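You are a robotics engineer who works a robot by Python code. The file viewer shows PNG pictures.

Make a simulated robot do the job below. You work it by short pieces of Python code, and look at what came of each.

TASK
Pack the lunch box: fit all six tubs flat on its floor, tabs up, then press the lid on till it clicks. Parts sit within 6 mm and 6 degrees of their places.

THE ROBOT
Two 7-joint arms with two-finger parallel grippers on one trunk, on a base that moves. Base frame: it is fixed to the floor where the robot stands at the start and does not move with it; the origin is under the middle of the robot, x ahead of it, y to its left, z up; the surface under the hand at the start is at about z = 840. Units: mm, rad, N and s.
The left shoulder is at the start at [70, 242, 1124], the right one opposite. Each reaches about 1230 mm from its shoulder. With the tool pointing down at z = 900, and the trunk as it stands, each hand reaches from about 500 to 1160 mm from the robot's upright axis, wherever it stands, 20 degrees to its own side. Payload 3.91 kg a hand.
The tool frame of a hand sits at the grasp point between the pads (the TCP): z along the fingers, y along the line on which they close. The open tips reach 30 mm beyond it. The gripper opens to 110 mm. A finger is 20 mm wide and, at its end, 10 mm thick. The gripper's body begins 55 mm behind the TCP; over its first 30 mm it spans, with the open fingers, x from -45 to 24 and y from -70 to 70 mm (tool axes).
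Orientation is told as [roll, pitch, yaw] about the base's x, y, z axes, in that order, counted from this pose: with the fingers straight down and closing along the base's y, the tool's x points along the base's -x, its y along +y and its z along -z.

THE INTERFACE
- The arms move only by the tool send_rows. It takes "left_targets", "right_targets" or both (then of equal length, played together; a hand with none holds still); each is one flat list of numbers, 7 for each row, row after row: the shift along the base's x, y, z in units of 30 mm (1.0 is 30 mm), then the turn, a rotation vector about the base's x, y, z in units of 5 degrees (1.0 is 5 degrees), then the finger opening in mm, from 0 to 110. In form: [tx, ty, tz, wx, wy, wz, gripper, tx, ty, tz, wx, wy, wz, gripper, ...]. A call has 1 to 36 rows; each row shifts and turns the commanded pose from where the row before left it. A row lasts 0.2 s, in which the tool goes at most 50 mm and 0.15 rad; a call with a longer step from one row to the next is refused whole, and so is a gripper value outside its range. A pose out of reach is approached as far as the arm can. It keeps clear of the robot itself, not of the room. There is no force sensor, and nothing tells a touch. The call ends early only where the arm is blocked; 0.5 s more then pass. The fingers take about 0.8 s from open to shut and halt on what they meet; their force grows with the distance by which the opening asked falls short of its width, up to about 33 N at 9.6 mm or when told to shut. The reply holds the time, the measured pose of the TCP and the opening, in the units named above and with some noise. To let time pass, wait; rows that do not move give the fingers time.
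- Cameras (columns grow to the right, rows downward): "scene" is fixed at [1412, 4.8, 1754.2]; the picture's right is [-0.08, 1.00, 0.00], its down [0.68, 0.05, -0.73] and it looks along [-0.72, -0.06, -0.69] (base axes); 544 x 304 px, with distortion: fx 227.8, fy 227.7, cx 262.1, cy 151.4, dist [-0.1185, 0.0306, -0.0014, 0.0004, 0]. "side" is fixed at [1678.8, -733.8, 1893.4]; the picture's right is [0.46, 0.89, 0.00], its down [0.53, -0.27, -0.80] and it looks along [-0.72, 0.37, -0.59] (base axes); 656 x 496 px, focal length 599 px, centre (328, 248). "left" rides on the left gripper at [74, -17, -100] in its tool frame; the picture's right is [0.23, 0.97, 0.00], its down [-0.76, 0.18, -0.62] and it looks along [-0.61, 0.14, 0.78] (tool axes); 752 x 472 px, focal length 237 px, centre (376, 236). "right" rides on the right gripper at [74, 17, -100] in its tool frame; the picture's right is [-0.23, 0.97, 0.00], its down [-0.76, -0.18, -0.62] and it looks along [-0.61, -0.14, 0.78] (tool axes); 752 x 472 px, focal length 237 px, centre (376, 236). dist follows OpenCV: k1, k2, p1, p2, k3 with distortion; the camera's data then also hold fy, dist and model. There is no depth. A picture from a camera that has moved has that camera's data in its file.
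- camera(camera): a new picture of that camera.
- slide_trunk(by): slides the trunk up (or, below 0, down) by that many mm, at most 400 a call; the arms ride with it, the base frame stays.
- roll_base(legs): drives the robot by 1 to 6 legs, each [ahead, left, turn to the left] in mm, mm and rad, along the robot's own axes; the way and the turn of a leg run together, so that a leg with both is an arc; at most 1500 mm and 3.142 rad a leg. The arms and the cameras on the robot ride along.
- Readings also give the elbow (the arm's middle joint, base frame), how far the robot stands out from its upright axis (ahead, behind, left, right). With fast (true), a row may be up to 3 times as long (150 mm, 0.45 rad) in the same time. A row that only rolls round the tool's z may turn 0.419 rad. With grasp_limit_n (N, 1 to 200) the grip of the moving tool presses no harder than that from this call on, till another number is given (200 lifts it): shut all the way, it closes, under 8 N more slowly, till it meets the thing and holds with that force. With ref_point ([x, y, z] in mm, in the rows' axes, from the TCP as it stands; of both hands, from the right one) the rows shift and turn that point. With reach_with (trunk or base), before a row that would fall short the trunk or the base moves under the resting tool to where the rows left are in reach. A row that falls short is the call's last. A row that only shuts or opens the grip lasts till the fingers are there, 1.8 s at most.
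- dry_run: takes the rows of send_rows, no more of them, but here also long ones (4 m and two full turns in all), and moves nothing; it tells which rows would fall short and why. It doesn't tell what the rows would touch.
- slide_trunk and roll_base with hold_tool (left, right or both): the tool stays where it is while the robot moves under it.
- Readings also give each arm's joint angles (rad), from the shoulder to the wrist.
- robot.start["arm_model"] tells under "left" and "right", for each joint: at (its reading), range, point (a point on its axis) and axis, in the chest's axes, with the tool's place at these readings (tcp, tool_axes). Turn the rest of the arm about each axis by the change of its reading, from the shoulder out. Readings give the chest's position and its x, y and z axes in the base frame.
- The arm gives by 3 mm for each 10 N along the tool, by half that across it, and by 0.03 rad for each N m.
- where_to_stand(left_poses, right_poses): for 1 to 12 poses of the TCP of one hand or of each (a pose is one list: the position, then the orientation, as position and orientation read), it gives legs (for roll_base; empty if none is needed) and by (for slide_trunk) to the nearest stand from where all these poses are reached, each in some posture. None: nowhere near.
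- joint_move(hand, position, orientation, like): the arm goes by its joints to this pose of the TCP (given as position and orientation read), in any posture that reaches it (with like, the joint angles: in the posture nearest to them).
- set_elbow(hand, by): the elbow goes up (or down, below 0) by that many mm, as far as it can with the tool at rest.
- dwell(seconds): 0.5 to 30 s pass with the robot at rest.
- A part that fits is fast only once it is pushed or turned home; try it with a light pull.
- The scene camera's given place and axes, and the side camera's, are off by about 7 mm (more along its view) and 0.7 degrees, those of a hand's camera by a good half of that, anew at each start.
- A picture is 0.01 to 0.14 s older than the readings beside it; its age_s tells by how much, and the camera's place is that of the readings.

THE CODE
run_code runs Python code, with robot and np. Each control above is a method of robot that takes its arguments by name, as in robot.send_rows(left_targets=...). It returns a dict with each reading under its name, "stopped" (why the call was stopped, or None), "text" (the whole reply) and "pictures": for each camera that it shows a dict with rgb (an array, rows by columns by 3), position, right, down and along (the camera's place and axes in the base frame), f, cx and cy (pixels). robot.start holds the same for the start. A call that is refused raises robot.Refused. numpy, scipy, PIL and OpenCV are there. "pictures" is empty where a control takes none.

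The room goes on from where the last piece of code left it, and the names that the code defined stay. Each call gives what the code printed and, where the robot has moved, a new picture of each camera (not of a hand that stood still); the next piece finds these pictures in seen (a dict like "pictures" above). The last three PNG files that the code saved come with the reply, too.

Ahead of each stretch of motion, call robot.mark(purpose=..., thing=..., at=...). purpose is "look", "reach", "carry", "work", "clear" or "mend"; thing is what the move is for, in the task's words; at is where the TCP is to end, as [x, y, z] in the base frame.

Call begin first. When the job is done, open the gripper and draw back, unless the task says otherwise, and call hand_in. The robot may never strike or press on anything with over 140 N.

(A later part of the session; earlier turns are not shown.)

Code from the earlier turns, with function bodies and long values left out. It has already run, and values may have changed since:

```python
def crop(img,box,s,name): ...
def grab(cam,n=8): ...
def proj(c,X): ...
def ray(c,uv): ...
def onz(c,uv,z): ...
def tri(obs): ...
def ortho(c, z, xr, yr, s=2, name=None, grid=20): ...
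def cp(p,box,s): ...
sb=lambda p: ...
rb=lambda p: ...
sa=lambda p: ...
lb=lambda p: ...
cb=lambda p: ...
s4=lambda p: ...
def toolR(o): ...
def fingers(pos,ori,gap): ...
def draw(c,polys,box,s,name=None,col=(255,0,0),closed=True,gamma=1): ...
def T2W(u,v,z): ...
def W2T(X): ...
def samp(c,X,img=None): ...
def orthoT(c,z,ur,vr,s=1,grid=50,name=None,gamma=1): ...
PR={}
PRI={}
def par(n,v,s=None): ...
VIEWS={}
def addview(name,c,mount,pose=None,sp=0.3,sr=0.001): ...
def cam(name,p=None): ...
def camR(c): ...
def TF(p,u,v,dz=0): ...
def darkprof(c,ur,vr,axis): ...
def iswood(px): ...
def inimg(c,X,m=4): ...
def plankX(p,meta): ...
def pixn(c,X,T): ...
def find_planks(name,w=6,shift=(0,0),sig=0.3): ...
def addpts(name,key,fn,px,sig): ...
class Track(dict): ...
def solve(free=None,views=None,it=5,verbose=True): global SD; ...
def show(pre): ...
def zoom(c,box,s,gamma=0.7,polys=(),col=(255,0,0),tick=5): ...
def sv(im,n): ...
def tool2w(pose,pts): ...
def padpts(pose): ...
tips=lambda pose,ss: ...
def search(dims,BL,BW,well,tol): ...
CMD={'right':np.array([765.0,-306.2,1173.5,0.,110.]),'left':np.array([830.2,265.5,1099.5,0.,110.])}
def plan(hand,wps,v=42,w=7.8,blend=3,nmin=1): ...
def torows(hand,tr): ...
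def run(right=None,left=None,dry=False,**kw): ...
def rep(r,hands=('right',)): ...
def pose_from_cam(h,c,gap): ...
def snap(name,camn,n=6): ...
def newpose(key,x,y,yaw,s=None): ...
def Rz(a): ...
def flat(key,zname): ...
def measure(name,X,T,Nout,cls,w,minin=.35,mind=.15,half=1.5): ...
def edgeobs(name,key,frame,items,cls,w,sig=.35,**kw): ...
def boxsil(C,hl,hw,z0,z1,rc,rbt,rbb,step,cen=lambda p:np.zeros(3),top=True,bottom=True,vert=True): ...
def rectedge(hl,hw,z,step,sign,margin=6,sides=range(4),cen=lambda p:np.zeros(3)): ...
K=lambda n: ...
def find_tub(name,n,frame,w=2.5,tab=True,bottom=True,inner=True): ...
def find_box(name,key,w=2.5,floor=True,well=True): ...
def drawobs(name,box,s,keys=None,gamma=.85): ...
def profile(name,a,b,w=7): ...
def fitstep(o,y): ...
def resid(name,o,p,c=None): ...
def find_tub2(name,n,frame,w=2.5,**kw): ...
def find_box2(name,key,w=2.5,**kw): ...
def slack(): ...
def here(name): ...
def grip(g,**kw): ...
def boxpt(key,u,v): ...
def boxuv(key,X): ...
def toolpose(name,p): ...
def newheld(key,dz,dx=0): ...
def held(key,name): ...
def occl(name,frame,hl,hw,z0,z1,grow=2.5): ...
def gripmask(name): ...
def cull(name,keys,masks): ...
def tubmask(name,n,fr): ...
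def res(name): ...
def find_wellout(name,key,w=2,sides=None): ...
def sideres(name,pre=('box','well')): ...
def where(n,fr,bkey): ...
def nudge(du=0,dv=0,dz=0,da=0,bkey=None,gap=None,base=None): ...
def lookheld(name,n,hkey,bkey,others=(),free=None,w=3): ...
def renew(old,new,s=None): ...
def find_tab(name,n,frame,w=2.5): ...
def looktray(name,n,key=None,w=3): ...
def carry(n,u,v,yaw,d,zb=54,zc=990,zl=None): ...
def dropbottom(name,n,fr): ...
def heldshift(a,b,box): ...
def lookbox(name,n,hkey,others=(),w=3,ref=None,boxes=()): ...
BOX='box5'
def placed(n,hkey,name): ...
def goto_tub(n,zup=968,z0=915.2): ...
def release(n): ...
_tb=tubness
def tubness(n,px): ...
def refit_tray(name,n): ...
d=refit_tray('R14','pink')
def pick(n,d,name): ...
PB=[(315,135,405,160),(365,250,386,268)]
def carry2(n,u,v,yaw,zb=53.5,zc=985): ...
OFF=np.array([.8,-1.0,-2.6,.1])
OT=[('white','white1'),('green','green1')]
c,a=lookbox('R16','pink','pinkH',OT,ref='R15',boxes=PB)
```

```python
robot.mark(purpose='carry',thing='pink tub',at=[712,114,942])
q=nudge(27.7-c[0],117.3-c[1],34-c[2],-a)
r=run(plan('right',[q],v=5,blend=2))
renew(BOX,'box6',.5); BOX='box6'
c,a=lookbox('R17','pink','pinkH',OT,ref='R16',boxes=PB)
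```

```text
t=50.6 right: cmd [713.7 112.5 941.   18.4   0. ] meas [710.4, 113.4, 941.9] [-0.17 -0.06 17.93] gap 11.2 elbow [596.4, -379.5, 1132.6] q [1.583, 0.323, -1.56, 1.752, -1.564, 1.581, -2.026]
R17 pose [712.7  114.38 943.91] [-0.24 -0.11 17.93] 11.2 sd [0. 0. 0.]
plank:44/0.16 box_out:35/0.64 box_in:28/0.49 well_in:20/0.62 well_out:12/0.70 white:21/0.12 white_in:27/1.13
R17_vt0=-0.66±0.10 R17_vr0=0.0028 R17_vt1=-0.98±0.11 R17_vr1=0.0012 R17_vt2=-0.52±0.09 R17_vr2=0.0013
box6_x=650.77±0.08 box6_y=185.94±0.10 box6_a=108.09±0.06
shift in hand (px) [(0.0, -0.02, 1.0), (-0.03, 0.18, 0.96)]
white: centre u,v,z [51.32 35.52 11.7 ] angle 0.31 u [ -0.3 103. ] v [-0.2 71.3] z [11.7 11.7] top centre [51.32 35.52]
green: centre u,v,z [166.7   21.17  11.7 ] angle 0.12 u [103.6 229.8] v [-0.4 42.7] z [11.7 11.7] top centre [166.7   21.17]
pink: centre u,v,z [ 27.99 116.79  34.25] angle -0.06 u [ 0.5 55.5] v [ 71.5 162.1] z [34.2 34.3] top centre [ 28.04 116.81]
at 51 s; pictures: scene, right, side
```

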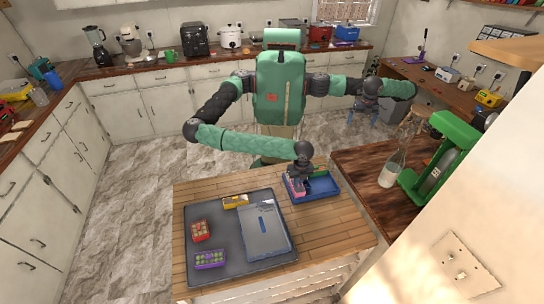

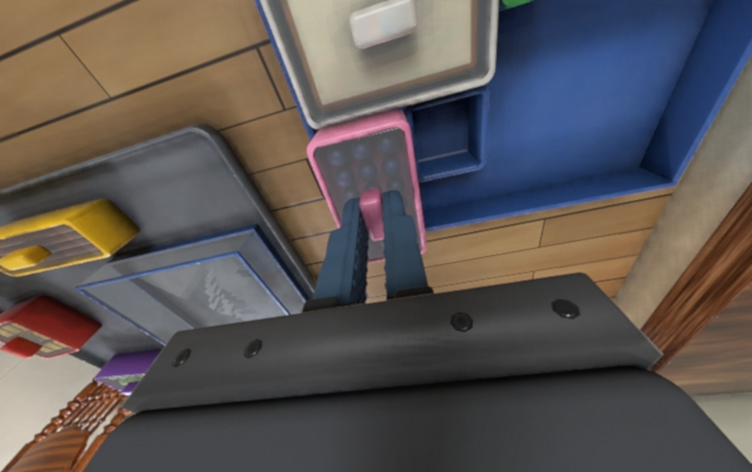

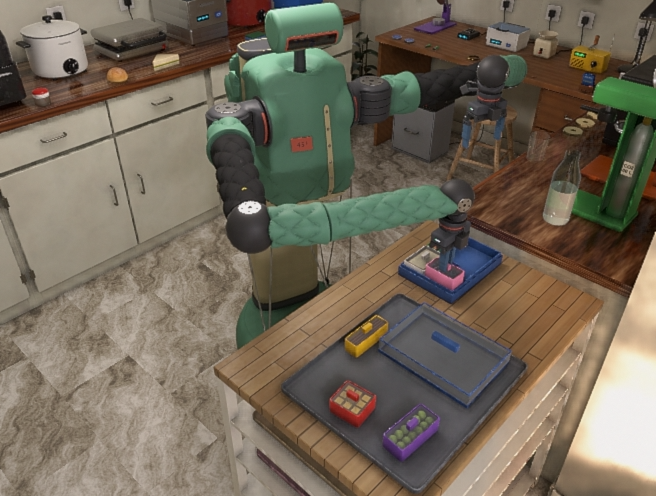

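```python
robot.mark(purpose='carry',thing='pink tub',at=[712,114,921])
q=nudge(27.5-c[0],117.3-c[1],14-c[2],0); q2=q.copy(); q2[2]-=3.3
r=run(plan('right',[(*q,8),(*q2,4)],blend=2))
renew(BOX,'box7',.5); BOX='box7'
c,a=lookbox('R18','pink','pinkH',OT,ref='R16',boxes=PB)
if c[2]<12.8:
    placed('pink','pinkH','R18'); release('pink')
    r=run(goto_tub('yellow'))
    d,da=looktray('R19','yellow'); sideres('R19',('yellow',))
    sv(drawobs('R19',(270,60,490,290),5,gamma=.7),'a.png')
```

```text
t=51.8 right: cmd [714.3 112.2 917.5  18.4   0. ] meas [711.4, 114.0, 919.5] [-0.06 -0.11 18.39] gap 11.2 elbow [592.8, -380.7, 1121.2] q [1.562, 0.325, -1.576, 1.751, -1.592, 1.56, -2.035]
R18 pose [711.89 113.19 922.34] [-0.11 -0.24 18.32] 11.2 sd [0. 0. 0.]
plank:25/0.25 box_out:33/0.17 box_in:24/0.41 well_in:24/0.66 well_out:12/0.47 white:20/0.07 white_in:19/0.65
R18_vt0=-0.0964 R18_vr0=0.0017 R18_vt1=-0.36±0.11 R18_vr1=0.0022 R18_vt2=0.35±0.08 R18_vr2=0.0001
box7_x=650.66±0.07 box7_y=186.04±0.08 box7_a=108.07±0.06
shift in hand (px) [(0.21, 0.23, 0.77), (-0.07, -0.16, 0.94)]
white: centre u,v,z [51.17 35.61 11.7 ] angle 0.36 u [ -0.5 102.8] v [-0.2 71.4] z [11.7 11.7] top centre [51.17 35.61]
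green: centre u,v,z [166.55  21.23  11.7 ] angle 0.14 u [103.4 229.7] v [-0.3 42.8] z [11.7 11.7] top centre [166.55  21.23]
pink: centre u,v,z [ 27.53 117.23  12.46] angle 0.44 u [-0.2 55.3] v [ 71.7 162.7] z [12.3 12.6] top centre [ 27.5  117.13]
t=52.6 right: cmd [714.3 112.2 917.5  18.4  23. ] meas [711.4, 114.0, 919.2] [ 0.    0.06 18.51] gap 23.0 elbow [597.8, -380.7, 1118.4] q [1.56, 0.325, -1.574, 1.751, -1.588, 1.56, -2.039]
t=56.9 right: cmd [ 796.7 -175.1  912.6  -71.4   26. ] meas [794.4, -174.6, 914.8] [-6.000e-02  6.000e-02 -7.133e+01] gap 26.4 elbow [493.9, -580.4, 1122.1] q [1.564, 0.744, -1.588, 1.761, -1.583, 1.545, -0.88]
R19 pose [ 795.38 -174.48  915.44] [-1.700e-01  1.000e-02 -7.142e+01] 26.4 sd [0. 0. 0.]
plank:40/0.14 yellow:32/0.16 yellow_in:23/0.36
R19_vt0=0.37±0.18 R19_vr0=0.0004 R19_vt1=-0.41±0.22 R19_vr1=0.0016 R19_vt2=-0.55±0.32 R19_vr2=0.0018
yellow0_x=795.68±0.09 yellow0_y=-174.27±0.12 yellow0_a=-71.65±0.09
yellow_L=118.74±0.28 yellow_W=40.83±0.11
tub in tool frame [0.44, -0.32, -69.71] dyaw -0.2 tips above tub 1.7
  R19 yellow {0: (4, -0.02), 1: (6, 0.03), 2: (3, -0.28), 3: (5, 0.3), 4: (3, -0.37), 5: (11, -0.04)}
  R19 yellow_in {1: (7, -0.34), 2: (4, 0.06), 3: (12, -0.19)}
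at 57 s; pictures: scene, right, side, a.png
```

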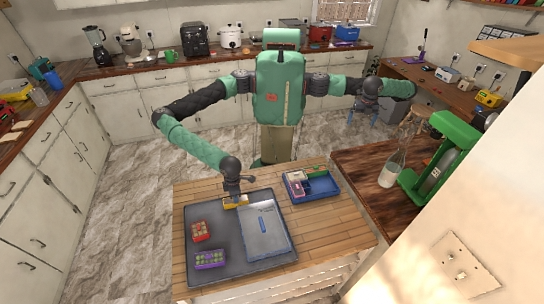

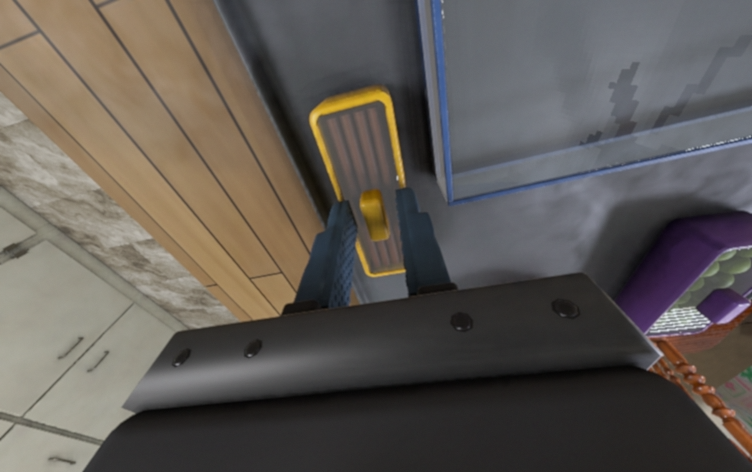

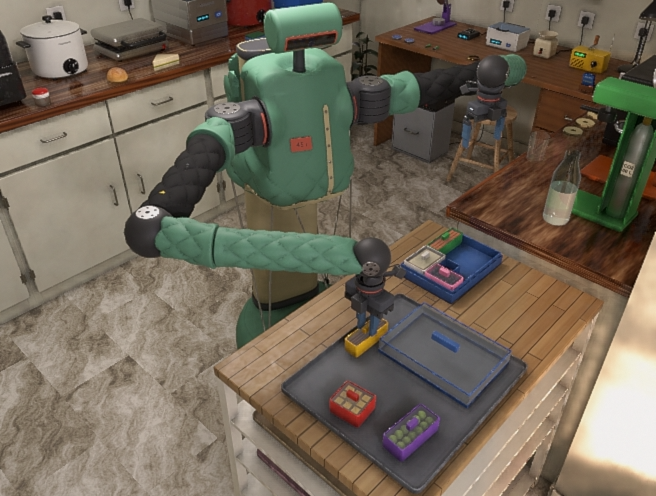

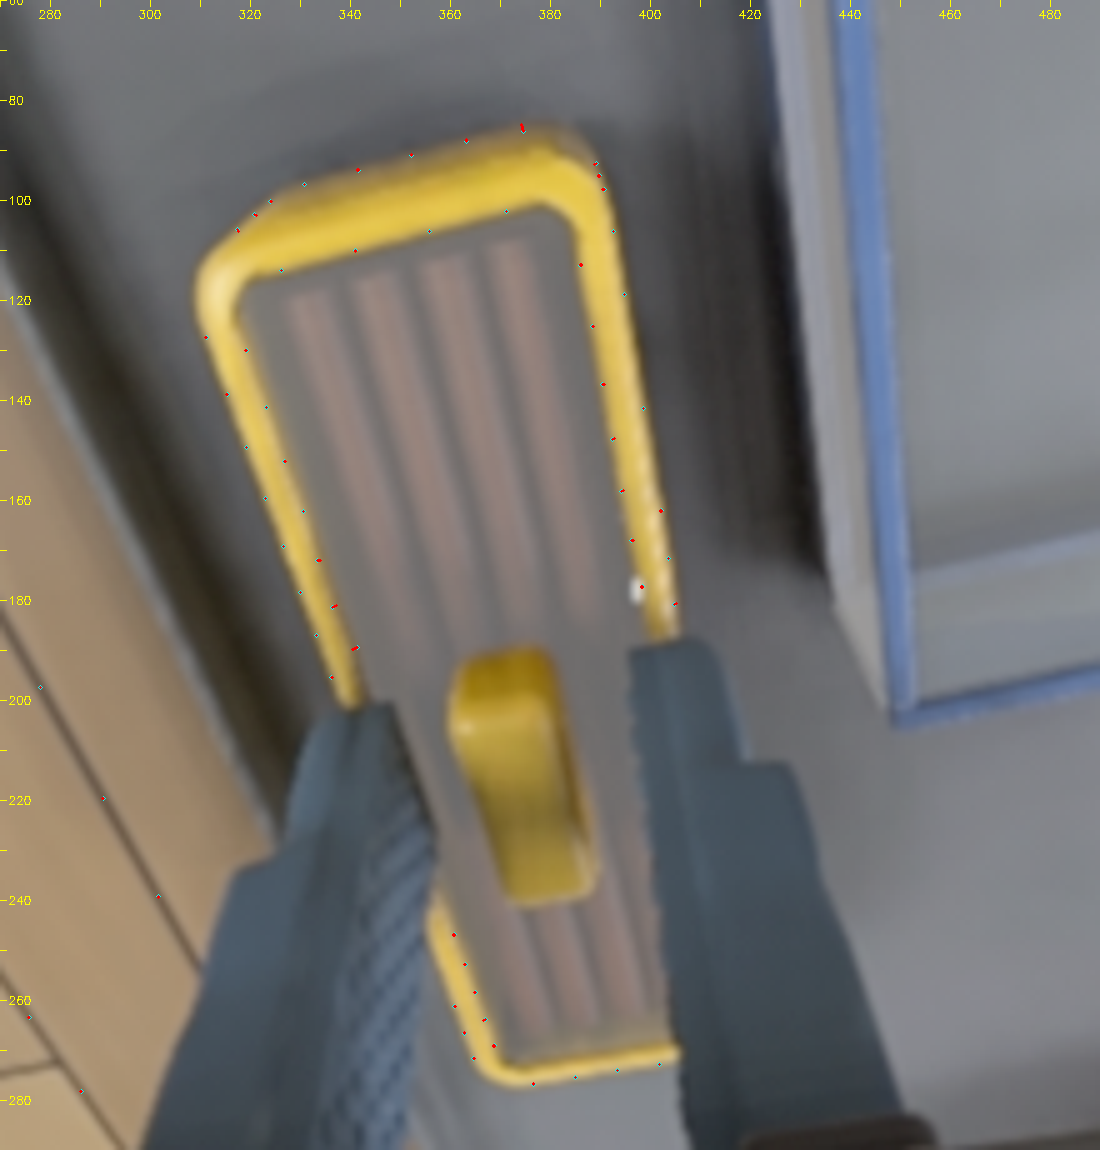

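```python
if pick('yellow',d,'R20'):
    YB=[(322,105,385,150),(366,262,386,282)]
    r=run(carry2('yellow',117.2,142.7,PR[BOX+'_a']-180,zc=988))
    OT=[('white','white1'),('green','green1'),('pink','pink1')]
    c,a=lookbox('R21','yellow','yellowH',OT,ref='R20',boxes=YB); sideres('R21')
    sv(drawobs('R21',(0,0,520,330),3,gamma=.65),'a.png')
```

```text
t=57.4 right: cmd [ 796.7 -175.1  912.6  -71.4    0. ] meas [794.5, -174.7, 915.0] [  0.     0.11 -71.28] gap 10.8 elbow [493.9, -580.4, 1122.1] q [1.564, 0.744, -1.588, 1.761, -1.583, 1.546, -0.88]
t=59.2 right: cmd [ 796.7 -175.1  962.6  -71.4    0. ] meas [793.9, -174.4, 963.8] [ -0.11   0.11 -71.28] gap 10.7 elbow [492.0, -580.3, 1140.4] q [1.607, 0.744, -1.555, 1.759, -1.539, 1.602, -0.88]
R20 pose [ 796.1  -174.59  965.17] [ -0.2   -0.16 -71.45] 10.7 sd [0. 0. 0.]
yellowH_dx=0.41±0.14 yellowH_dy=-0.31±0.13 yellowH_dz=-69.78±0.16 yellowH_rx=0.0003 yellowH_ry=-0.0001 yellowH_rz=-0.0020
  R20 yellow {0: (1, 0.01), 1: (11, 0.03), 5: (9, 0.01)}
  R20 yellow_in {1: (9, -0.12), 2: (4, -0.01), 3: (8, 0.0)}
t=63.3 right: cmd [709.1 205.8 960.7 -71.7   0. ] meas [704.7, 207.3, 963.2] [-6.000e-02  0.000e+00 -7.191e+01] gap 10.7 elbow [611.0, -291.2, 1149.4] q [1.616, 0.159, -1.555, 1.627, -1.532, 1.585, -0.419]
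R21 pose [706.17 205.95 962.79] [ -0.08  -0.2  -71.93] 10.7 sd [0. 0. 0.]
plank:76/0.11 box_out:16/0.91 box_in:7/0.23 well_in:3/0.40 white:21/0.12 white_in:37/0.22 green:25/1.03 green_in:45/1.22
R21_vt0=0.69±0.12 R21_vr0=0.0019 R21_vt1=-0.42±0.13 R21_vr1=-0.0000 R21_vt2=-1.42±0.06 R21_vr2=0.0007
box7_x=650.69±0.05 box7_y=186.05±0.05 box7_a=108.04±0.05
shift in hand (px) [(-0.34, 0.35, 0.96), (0.35, 0.54, 0.68)]
white: centre u,v,z [51.14 35.61 11.7 ] angle 0.38 u [ -0.6 102.8] v [-0.2 71.4] z [11.7 11.7] top centre [51.14 35.61]
green: centre u,v,z [167.99  22.73  11.7 ] angle 0.74 u [104.7 231.3] v [ 0.5 44.9] z [11.7 11.7] top centre [167.99  22.73]
pink: centre u,v,z [ 27.55 117.24  11.7 ] angle 0.47 u [-0.2 55.3] v [ 71.7 162.8] z [11.7 11.7] top centre [ 27.55 117.24]
yellow: centre u,v,z [118.2  141.35  53.71] angle -0.12 u [ 58.8 177.6] v [120.8 161.9] z [53.6 53.8] top centre [118.27 141.36]
  R21 box_out {3: (16, -0.57)}
  R21 box_in {0: (3, 0.03), 3: (4, 0.01)}
  R21 well_in {0: (3, -0.27)}
at 63 s; pictures: scene, right, side, a.png
```

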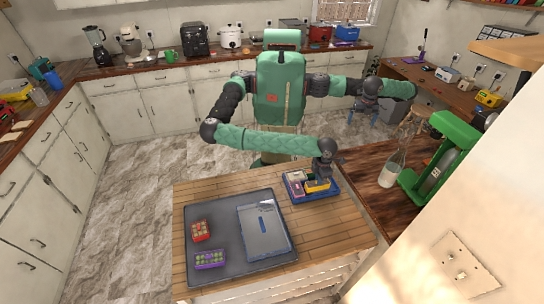

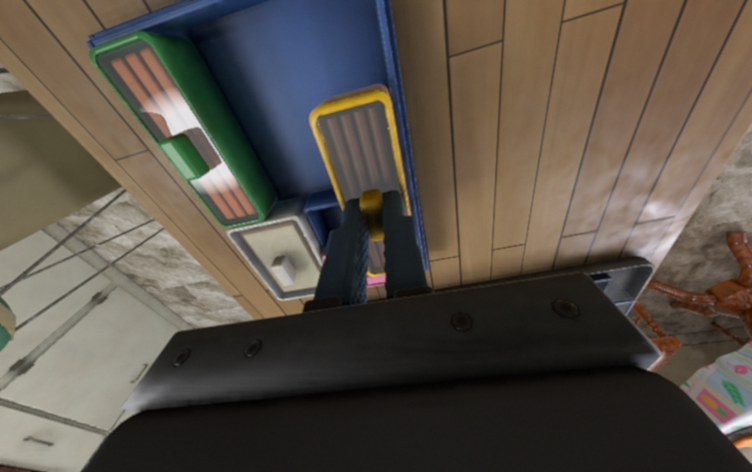

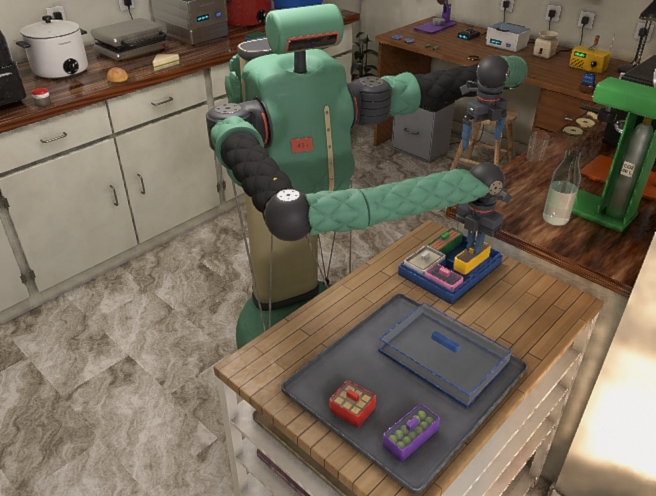

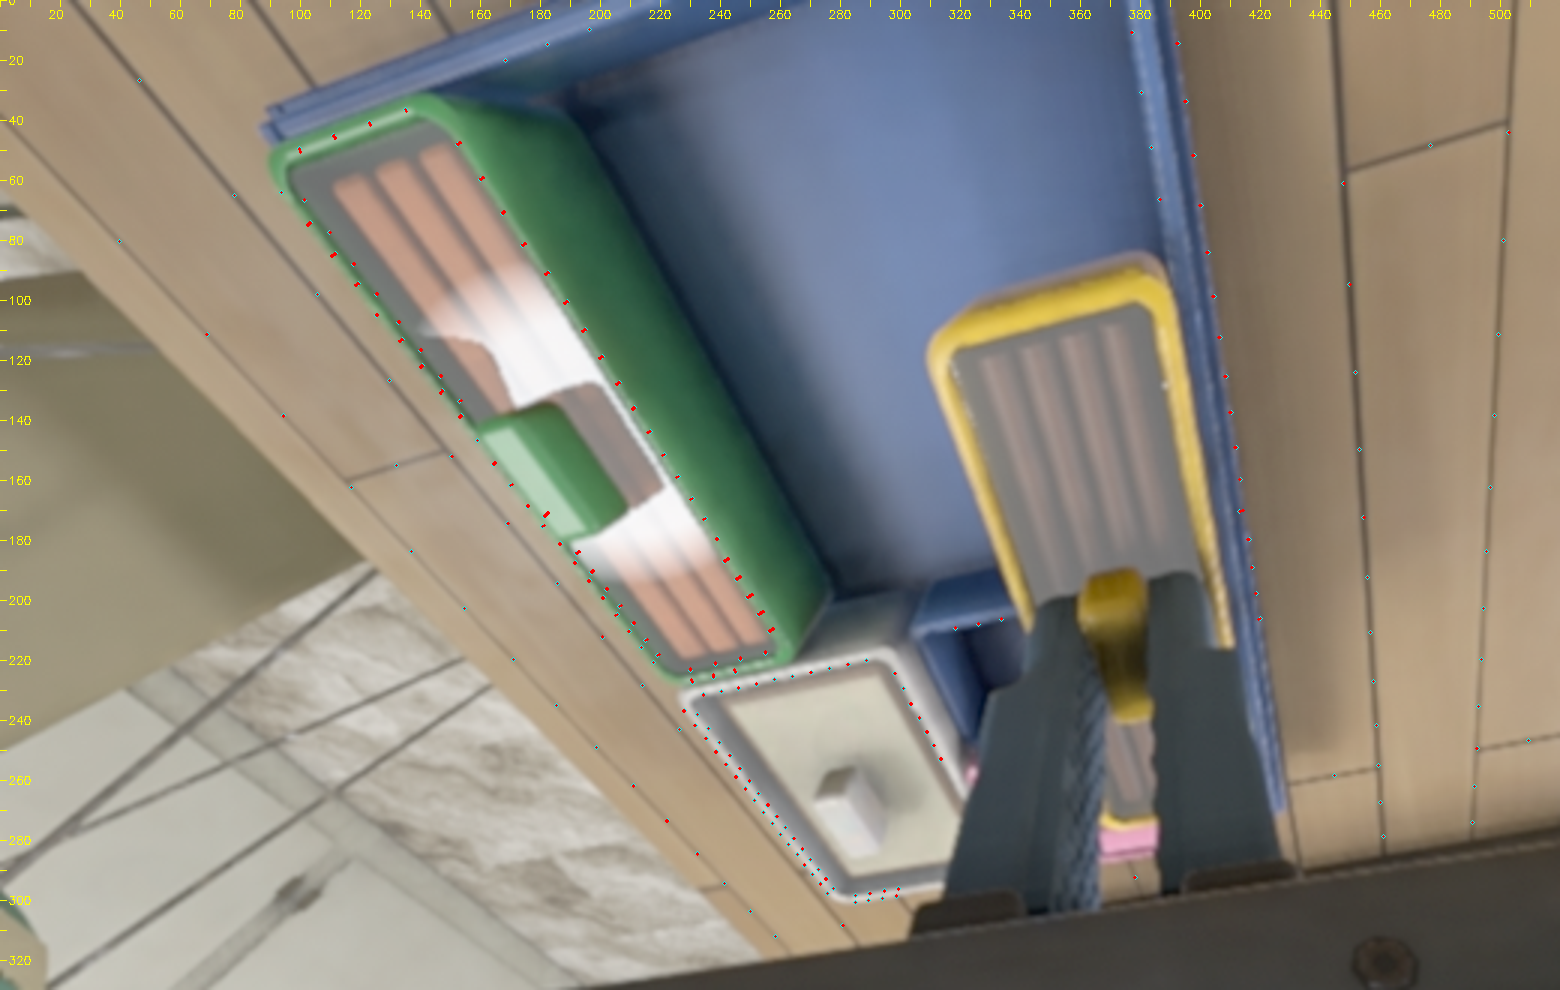

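```python
def wire(n,fr,zs=None,inset=0):
    o,R=fr(PR); L,W,rc=PR[n+'_L']/2-inset,PR[n+'_W']/2-inset,max(PR['rc']-inset,1); pts=[]
    for (a,b),t0 in zip([(1,1),(-1,1),(-1,-1),(1,-1)],[0,90,180,270]):
        for t in np.radians(t0+np.linspace(0,90,5)): pts.append([a*(L-rc)+rc*np.cos(t),b*(W-rc)+rc*np.sin(t),0])
    return [o+(np.array(pts)+[0,0,z])@R.T for z in (zs or [0,PR['H']])]
def boxwire(key):
    o,R=flat(key,'tz')(PR); rect=lambda a,b,z,c=(0,0):o+np.array([[c[0]+i*a,c[1]+j*b,z] for i,j in((1,1),(-1,1),(-1,-1),(1,-1))])@R.T
    return [rect(PR['BL']/2,PR['BW']/2,PR['zr']),rect(PR['wL']/2,PR['wW']/2,PR['zw'],(PR['wx'],PR['wy']))]
for k in('green','green_in'): del VIEWS['R21']['obs'][k]
placed('green','greenH','R13'); solve(free=lambda x:x.startswith(('R21_',BOX+'_')),verbose=False); where('green',flat('green1','zp'),BOX); show('R21_'); c,a=where('yellow',held('yellowH','R21'),BOX)
sv(zoom(cam('R21'),(70,0,440,310),5,gamma=.65,tick=10,polys=wire('green',flat('green1','zp'))+wire('white',flat('white1','zp'))+boxwire(BOX)+wire('yellow',held('yellowH','R21'))),'a.png')
```

```text
green: centre u,v,z [166.5   21.15  11.7 ] angle 0.18 u [103.4 229.6] v [-0.4 42.7] z [11.7 11.7] top centre [166.5   21.15]
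R21_vt0=0.75±0.12 R21_vr0=0.0019 R21_vt1=-0.42±0.13 R21_vr1=-0.0002 R21_vt2=-1.44±0.06 R21_vr2=0.0007
yellow: centre u,v,z [118.22 141.37  53.73] angle -0.12 u [ 58.8 177.6] v [120.8 161.9] z [53.6 53.8] top centre [118.28 141.39]
at 63 s; pictures: a.png
```

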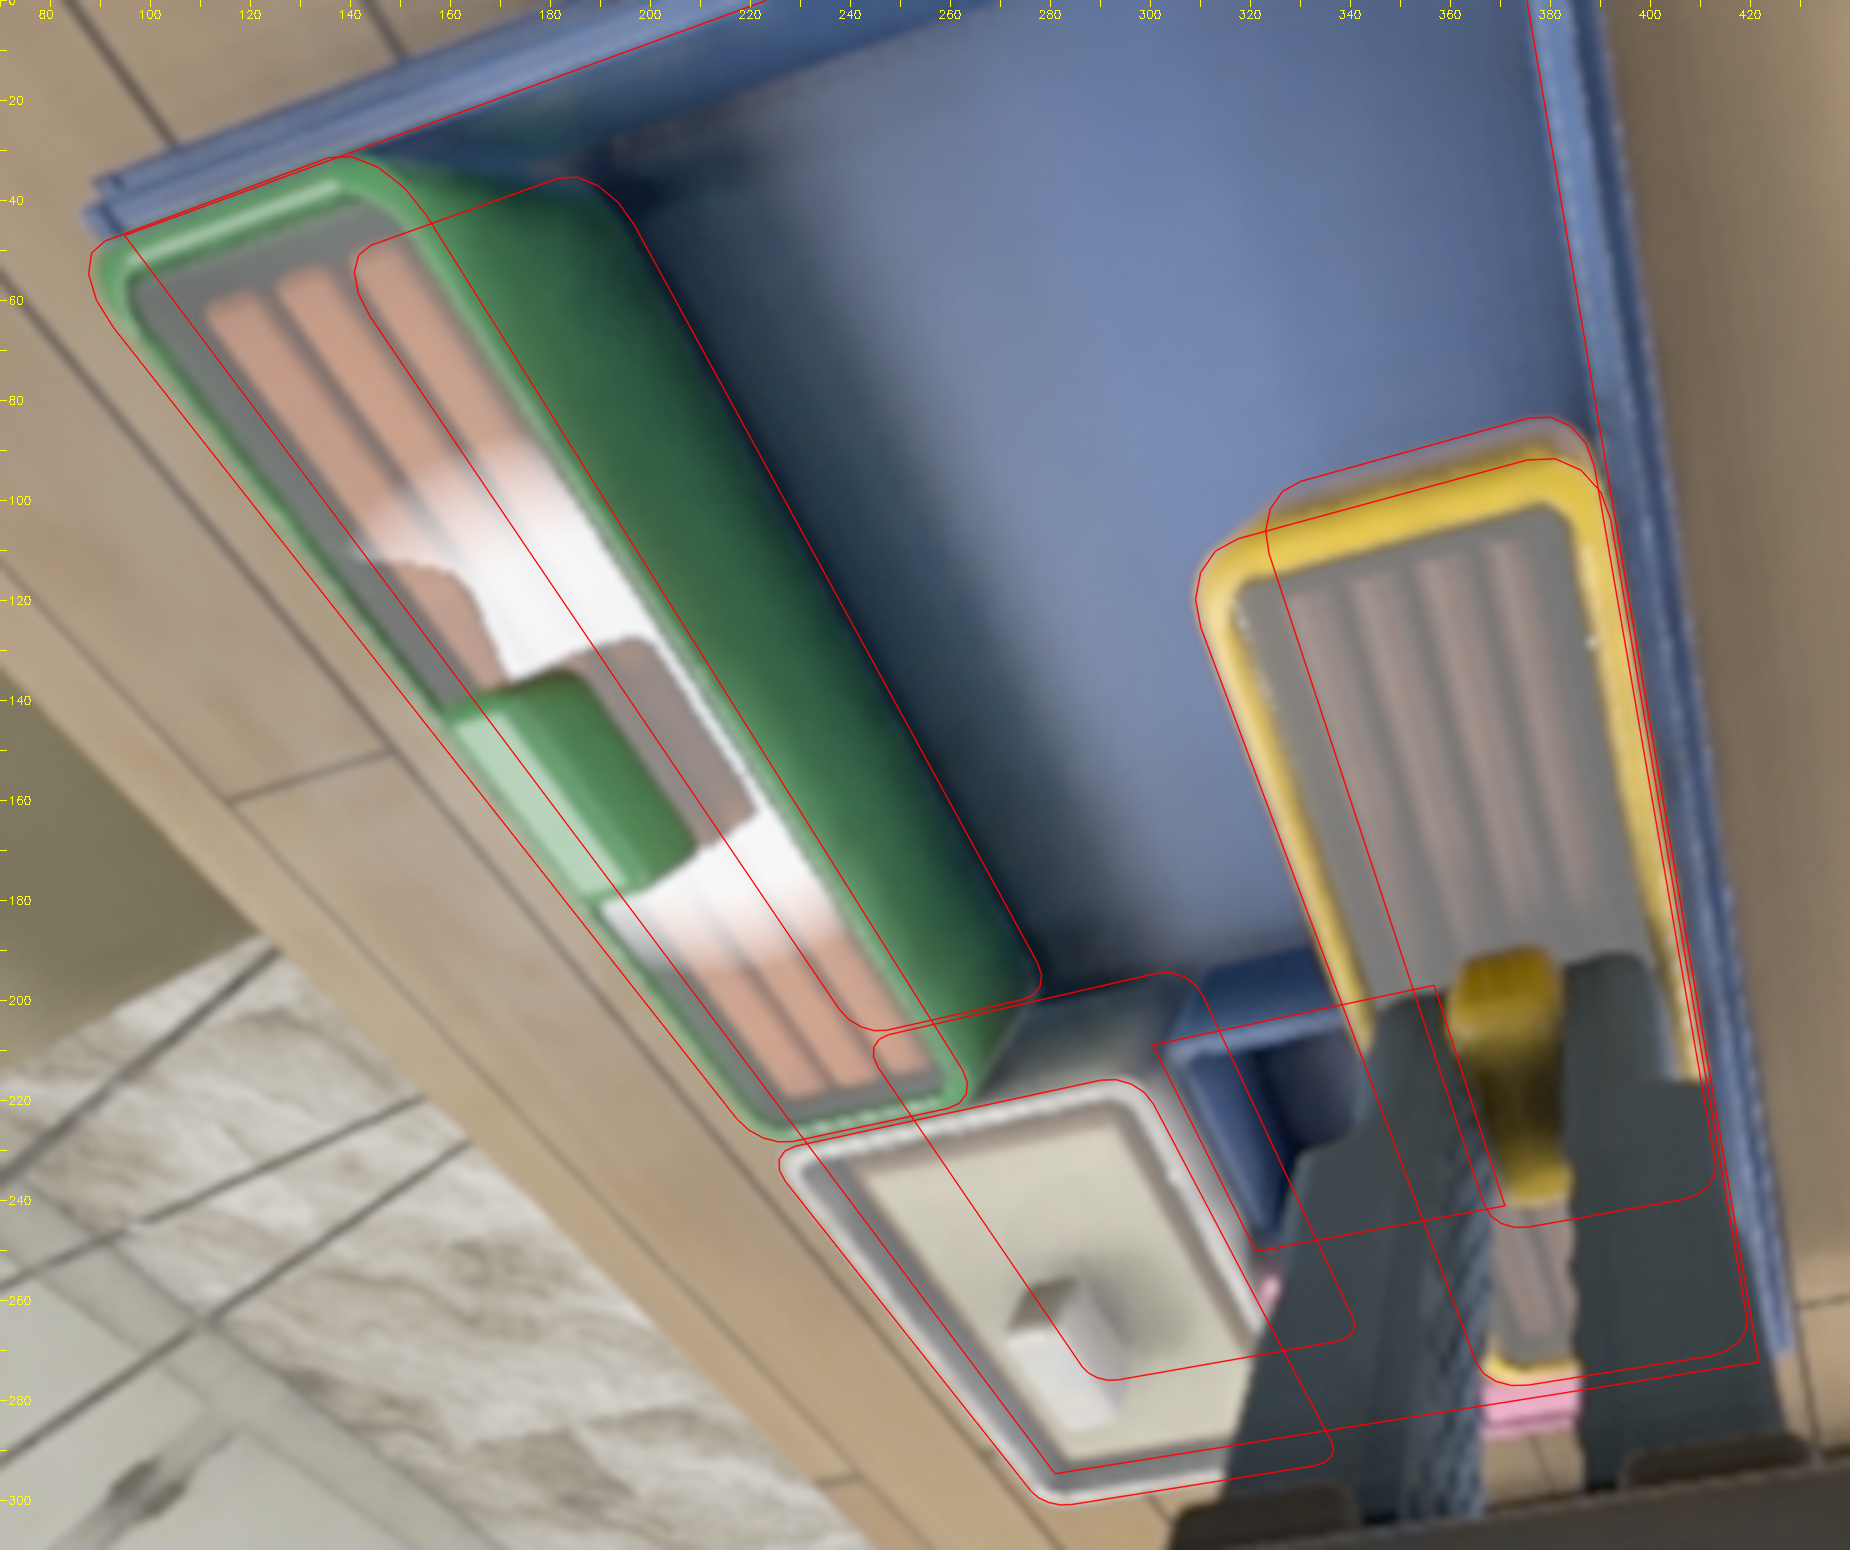

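```python
robot.mark(purpose='carry',thing='yellow tub',at=[708,206,943])
q=nudge(117.6-c[0],142.65-c[1],-5,-a); q2=q.copy(); q2[2]=CMD['right'][2]+(34-c[2])
r=run(plan('right',[(*q,5),(*q2,5)],blend=2))
def lookbox2(name,n,hkey,fit,fixed=(),**kw):
    out=lookbox(name,n,hkey,fit+list(fixed),**kw)
    if fixed:
        for m,k in fixed:
            for kk in (m,m+'_in'): VIEWS[name]['obs'].pop(kk,None)
        solve(free=lambda x:x.startswith((name+'_',BOX+'_')+tuple(k+'_' for m,k in list(fit)+list(fixed))),verbose=False,it=3)
    return where(n,held(hkey,name),BOX) if n else None
renew(BOX,'box8',.5); BOX='box8'; G1={k:PR[k] for k in PR if k.startswith('green1')}
c,a=lookbox2('R22','yellow','yellowH',[('white','white1'),('pink','pink1')],[('green','green1')],ref='R21',boxes=YB); PR.update(G1)
```

```text
t=64.6 right: cmd [710.5 205.6 940.9 -71.6   0. ] meas [708.2, 207.8, 943.3] [-6.000e-02  0.000e+00 -7.191e+01] gap 10.7 elbow [611.4, -293.4, 1137.8] q [1.597, 0.159, -1.569, 1.625, -1.55, 1.569, -0.422]
R22 pose [709.05 205.85 944.66] [ 2.000e-02 -5.000e-02 -7.194e+01] 10.7 sd [0. 0. 0.]
plank:56/0.09 box_out:14/0.95 box_in:5/0.43 well_in:3/0.88 white:17/0.33 white_in:34/0.23 green:23/2.11 green_in:45/1.11
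R22_vt0=-0.0715 R22_vr0=-0.0007 R22_vt1=-1.56±0.15 R22_vr1=-0.0016 R22_vt2=-0.42±0.06 R22_vr2=-0.0004
box8_x=650.68±0.19 box8_y=186.27±0.15 box8_a=108.09±0.16
shift in hand (px) [(-0.02, 0.02, 1.0), (-0.16, -0.61, 0.66)]
white: centre u,v,z [50.96 35.51 11.7 ] angle 0.34 u [ -0.7 102.6] v [-0.2 71.3] z [11.7 11.7] top centre [50.96 35.51]
pink: centre u,v,z [ 27.31 117.11  11.7 ] angle 0.42 u [-0.4 55.1] v [ 71.6 162.6] z [11.7 11.7] top centre [ 27.31 117.11]
green: centre u,v,z [167.84  22.09  11.7 ] angle 0.26 u [104.7 231. ] v [ 0.4 43.8] z [11.7 11.7] top centre [167.84  22.09]
yellow: centre u,v,z [117.21 143.03  34.3 ] angle -0.19 u [ 57.8 176.6] v [122.4 163.6] z [34.2 34.4] top centre [117.26 143.07]
yellow: centre u,v,z [117.21 143.04  34.32] angle -0.18 u [ 57.8 176.6] v [122.4 163.6] z [34.2 34.4] top centre [117.26 143.07]
at 65 s; pictures: scene, right, side
```

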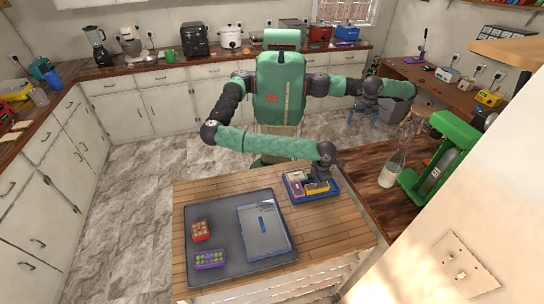

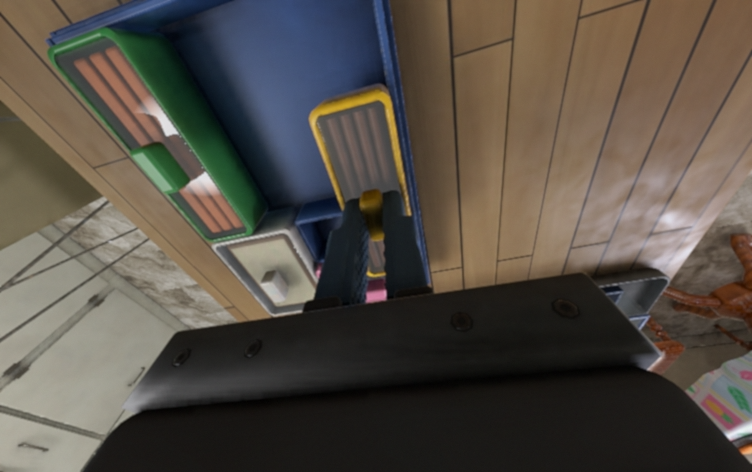

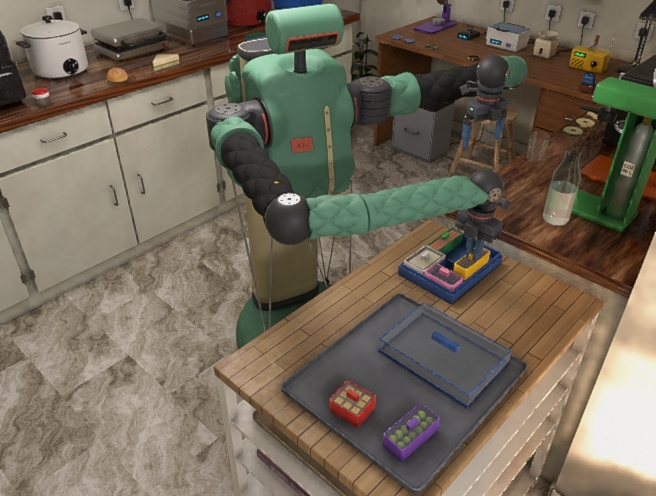

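```python
robot.mark(purpose='carry',thing='yellow tub',at=[709,203,922])
q=nudge(114.6-c[0],143.1-c[1],14-c[2],-a); q2=q.copy(); q2[2]-=3.5
r=run(plan('right',[(*q,8),(*q2,4)],blend=2))
renew(BOX,'box9',.5); BOX='box9'
c,a=lookbox2('R23','yellow','yellowH',[('white','white1'),('pink','pink1')],[('green','green1')],ref='R21',boxes=YB); PR.update(G1)
sv(zoom(cam('R23'),(250,0,480,310),4,gamma=.65,tick=10),'a.png')
if c[2]<12.9:
    placed('yellow','yellowH','R23'); tr=goto_tub('purple'); rr=run(tr,dry=True)
    if 'every row' in rr['text']:
        release('yellow'); r=run(goto_tub('purple'))
        d,da=looktray('R24','purple'); sideres('R24',('purple',))
        sv(drawobs('R24',(270,60,490,290),5,gamma=.7),'b.png')
```

```text
t=65.8 right: cmd [711.4 203.1 917.1 -71.4   0. ] meas [708.7, 203.4, 920.7] [  0.     0.11 -71.39] gap 10.7 elbow [609.2, -292.2, 1124.5] q [1.576, 0.162, -1.587, 1.625, -1.573, 1.55, -0.433]
R23 pose [709.07 203.   921.83] [-3.000e-02 -1.000e-01 -7.151e+01] 10.7 sd [0. 0. 0.]
plank:46/0.07 box_out:12/0.18 box_in:4/0.13 white:12/0.14 white_in:30/0.23 green:16/0.40 green_in:43/0.34
R23_vt0=0.65±0.13 R23_vr0=0.0004 R23_vt1=-1.68±0.15 R23_vr1=-0.0008 R23_vt2=-0.65±0.06 R23_vr2=-0.0009
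box9_x=650.89±0.26 box9_y=186.37±0.48 box9_a=107.99±0.18
shift in hand (px) [(-0.02, -0.0, 1.0), (-0.04, -0.5, 0.85)]
white: centre u,v,z [50.85 35.39 11.7 ] angle 0.43 u [ -0.9 102.6] v [-0.4 71.2] z [11.7 11.7] top centre [50.85 35.39]
pink: centre u,v,z [ 27.34 117.04  11.7 ] angle 0.52 u [-0.5 55.2] v [ 71.5 162.6] z [11.7 11.7] top centre [ 27.34 117.04]
green: centre u,v,z [167.74  21.38  11.7 ] angle 0.25 u [104.6 230.9] v [-0.3 43. ] z [11.7 11.7] top centre [167.74  21.38]
yellow: centre u,v,z [114.75 142.77  11.49] angle 0.4 u [ 55.2 174.3] v [121.9 163.6] z [11.4 11.6] top centre [114.79 142.82]
yellow: centre u,v,z [114.79 142.77  11.51] angle 0.4 u [ 55.3 174.3] v [121.9 163.6] z [11.4 11.6] top centre [114.83 142.82]
21 rows: every row is in reach
t=66.6 right: cmd [711.4 203.1 917.1 -71.4  23. ] meas [708.9, 203.2, 920.6] [ 0.000e+00  6.000e-02 -7.139e+01] gap 23.0 elbow [609.2, -292.2, 1124.5] q [1.576, 0.162, -1.587, 1.625, -1.573, 1.55, -0.433]
t=71.1 right: cmd [1076.8 -233.3  912.6  -74.3   26. ] meas [1075.4, -233.1, 913.9] [-2.900e-01  6.000e-02 -7.437e+01] gap 26.0 elbow [592.2, -390.3, 1121.9] q [1.553, 0.351, -1.564, 0.745, -1.583, 1.555, -1.449]
R24 pose [1075.63 -233.37  916.25] [ -0.36  -0.19 -74.48] 26.0 sd [0. 0. 0.]
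plank:9/0.16 purple:33/0.26 purple_in:26/0.62
R24_vt0=0.30±0.18 R24_vr0=0.0039 R24_vt1=-0.77±0.27 R24_vr1=-0.0008 R24_vt2=0.24±0.23 R24_vr2=-0.0003
purple0_x=1075.99±0.10 purple0_y=-232.36±0.11 purple0_a=-74.55±0.10
purple_L=118.10±0.19 purple_W=54.50±0.11
tub in tool frame [-0.04, 0.67, -69.41] dyaw -0.06 tips above tub 1.4
  R24 purple {0: (4, -0.14), 1: (7, 0.03), 2: (3, -0.31), 3: (7, 0.82), 4: (3, -0.38), 5: (9, -0.12)}
  R24 purple_in {0: (4, -1.08), 1: (8, -0.06), 2: (7, 0.32), 3: (7, -0.72)}
at 71 s; pictures: scene, right, side, a.png, b.png
```

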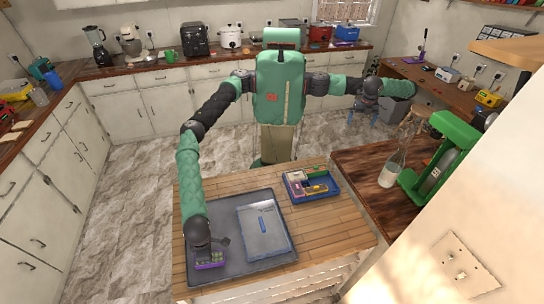

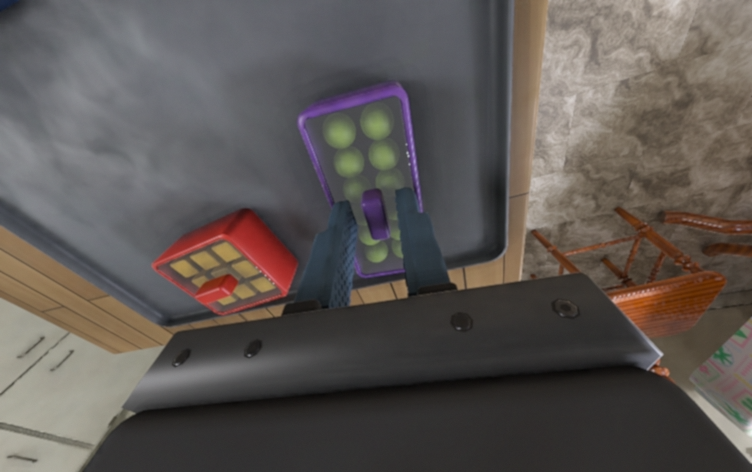

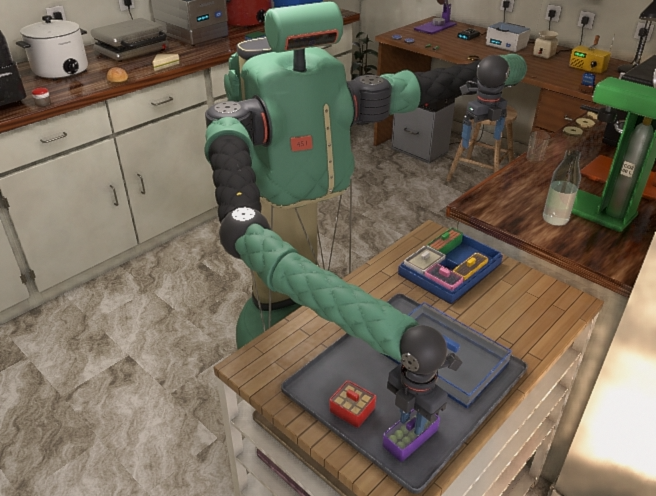

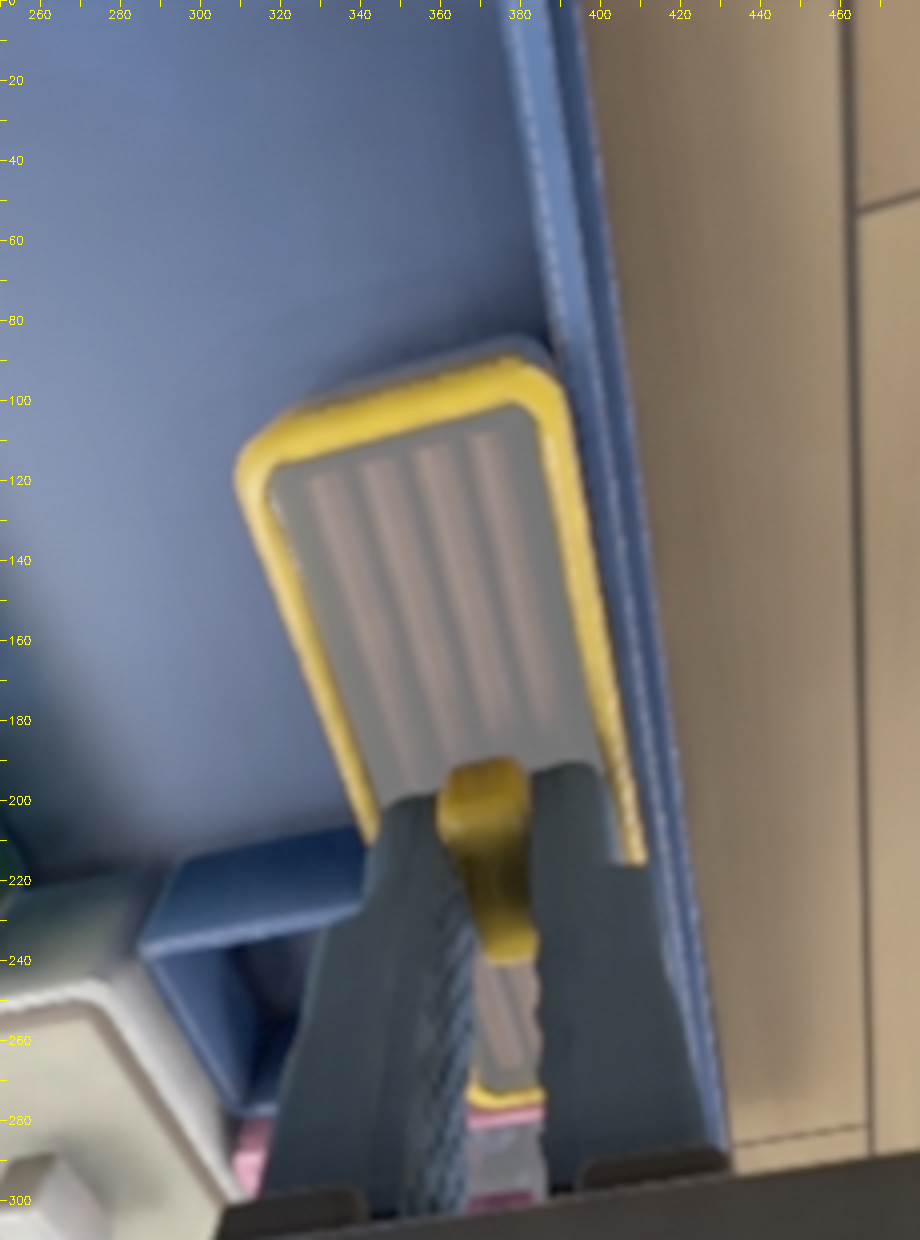

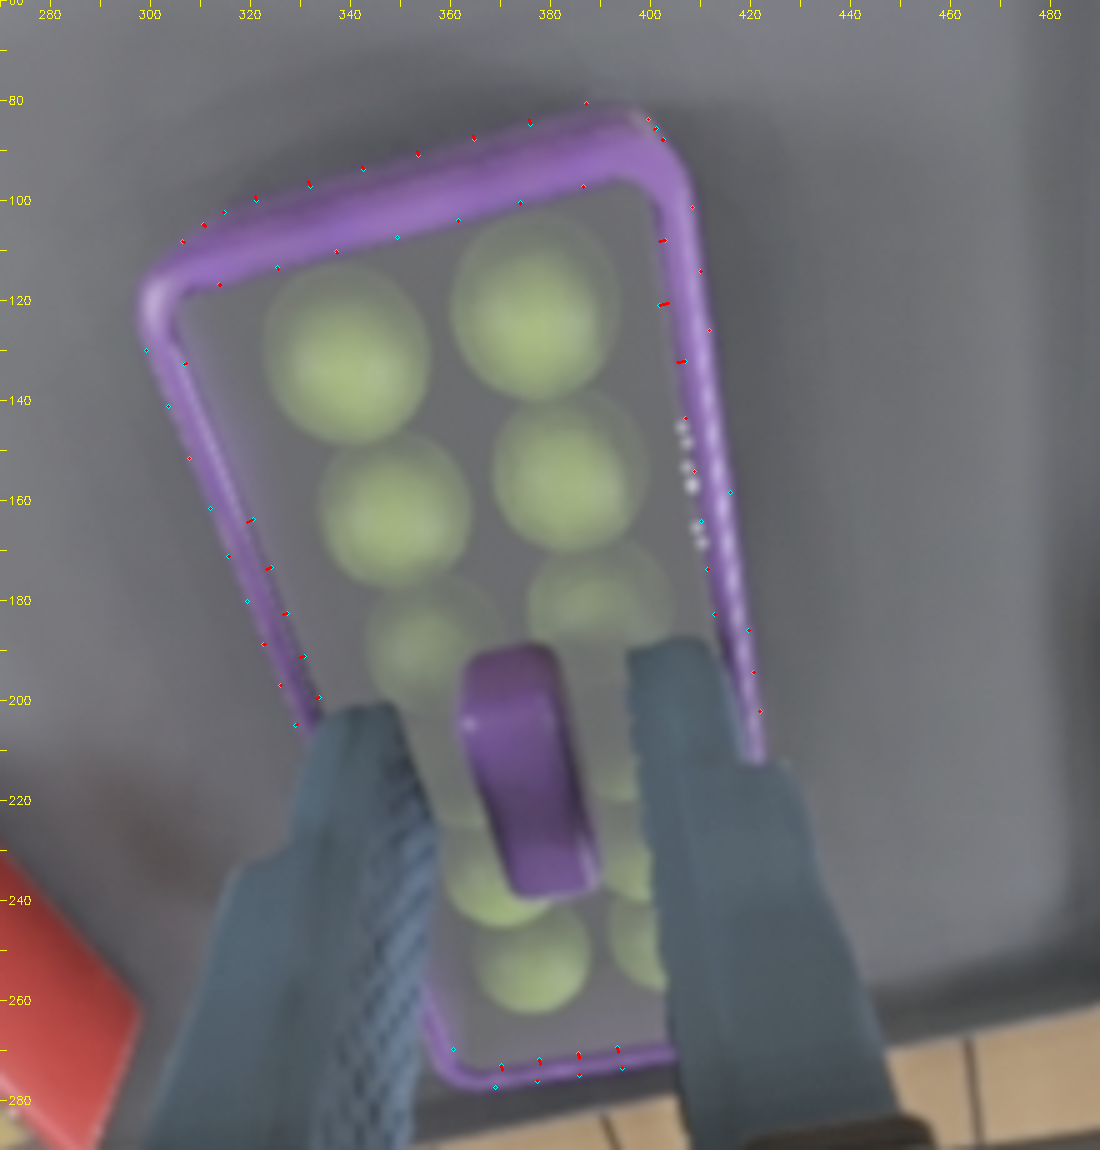

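```python
if pick('purple',d,'R25'):
    UB=[(315,100,400,180),(366,243,386,280)]
    r=run(carry2('purple',202.9,103.3,PR[BOX+'_a']-90,zc=990))
    c,a=lookbox2('R26','purple','purpleH',[('white','white1'),('pink','pink1'),('yellow','yellow1')],[('green','green1')],ref='R25',boxes=UB); PR.update(G1); sideres('R26',('box','well','yellow','pink','white'))
    allw=lambda ns:sum([wire(n,flat(n+'1','zp'),[PR['H']]) for n in ns],[])+boxwire(BOX)
    sv(zoom(cam('R26'),(20,0,480,330),4,gamma=.65,tick=10,polys=allw(['white','green','pink','yellow'])+wire('purple',held('purpleH','R26'))),'a.png')
```

```text
t=71.9 right: cmd [1076.8 -233.3  912.6  -74.3    0. ] meas [1074.3, -231.8, 913.6] [-4.000e-01 -6.000e-02 -7.448e+01] gap 11.3 elbow [592.2, -390.3, 1121.9] q [1.555, 0.349, -1.566, 0.745, -1.583, 1.557, -1.447]
t=74.5 right: cmd [1076.8 -233.3  962.6  -74.3    0. ] meas [1075.4, -233.1, 964.2] [ -0.29   0.   -74.43] gap 11.3 elbow [590.2, -393.5, 1146.4] q [1.6, 0.351, -1.555, 0.749, -1.573, 1.606, -1.445]
R25 pose [1074.67 -233.23  965.23] [ -0.36  -0.17 -74.37] 11.3 sd [0. 0. 0.]
purpleH_dx=0.56±0.14 purpleH_dy=-0.30±0.12 purpleH_dz=-70.10±0.15 purpleH_rx=0.0012 purpleH_ry=0.0015 purpleH_rz=0.0015
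  R25 purple {0: (1, 0.98), 1: (10, 0.09), 5: (11, 0.02)}
  R25 purple_in {0: (1, -0.58), 1: (10, -0.02), 2: (7, -0.15), 3: (10, -0.34)}
t=80.0 right: cmd [644.6 275.  961.   18.    0. ] meas [642.1, 275.0, 961.8] [ 0.23 -0.11 17.93] gap 11.3 elbow [613.7, -231.3, 1144.2] q [1.606, 0.047, -1.543, 1.648, -1.543, 1.59, -1.85]
R26 pose [642.47 275.14 964.95] [ 0.18 -0.16 17.73] 11.3 sd [0. 0. 0.]
plank:17/0.12 box_out:37/0.88 well_in:7/0.35 white:45/0.10 white_in:52/0.28 pink:22/0.16 pink_in:32/0.19 yellow:16/0.52 yellow_in:19/0.78 green:41/0.20 green_in:42/1.27 box_in:4/1.36
R26_vt0=1.23±0.20 R26_vr0=0.0009 R26_vt1=-0.38±0.16 R26_vr1=0.0021 R26_vt2=-0.12±0.12 R26_vr2=0.0011
box9_x=650.95±0.08 box9_y=186.26±0.14 box9_a=107.96±0.06
shift in hand (px) [(-1.2, -0.96, 0.54), (0.26, 0.16, 0.73)]
white: centre u,v,z [50.95 35.4  11.7 ] angle 0.44 u [ -0.8 102.7] v [-0.4 71.3] z [11.7 11.7] top centre [50.95 35.4 ]
pink: centre u,v,z [ 27.41 117.38  11.7 ] angle 0.76 u [-0.6 55.4] v [ 71.7 163. ] z [11.7 11.7] top centre [ 27.41 117.38]
yellow: centre u,v,z [115.48 141.67  11.7 ] angle -1.11 u [ 55.7 175.2] v [120.1 163.2] z [11.7 11.7] top centre [115.48 141.67]
green: centre u,v,z [166.35  20.66  11.7 ] angle 0.55 u [103.1 229.6] v [-1.3 42.7] z [11.7 11.7] top centre [166.35  20.66]
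purple: centre u,v,z [204.6  101.74  54.65] angle -0.12 u [177.2 232. ] v [ 42.6 160.8] z [54.4 54.9] top centre [204.35 101.71]
purple: centre u,v,z [204.6  101.74  54.6 ] angle -0.12 u [177.2 232. ] v [ 42.6 160.8] z [54.4 54.8] top centre [204.35 101.71]
  R26 box_out {0: (18, 0.61), 1: (19, -0.06)}
  R26 well_in {0: (4, -0.15), 1: (3, -0.24)}
  R26 white {0: (11, 0.03), 1: (17, 0.23), 2: (17, 0.02)}
  R26 white_in {0: (10, 0.15), 1: (16, 0.27), 2: (10, -0.16), 3: (16, 0.06)}
  R26 pink {0: (7, -0.05), 1: (15, 0.03)}
  R26 pink_in {0: (2, 0.31), 1: (14, -0.03), 2: (7, 0.02), 3: (9, 0.21)}
  R26 yellow {0: (5, 0.1), 1: (11, 0.25)}
  R26 yellow_in {1: (2, -0.63), 3: (17, -0.12)}
  R26 box_in {0: (4, 0.9)}
at 80 s; pictures: scene, right, side, a.png
```

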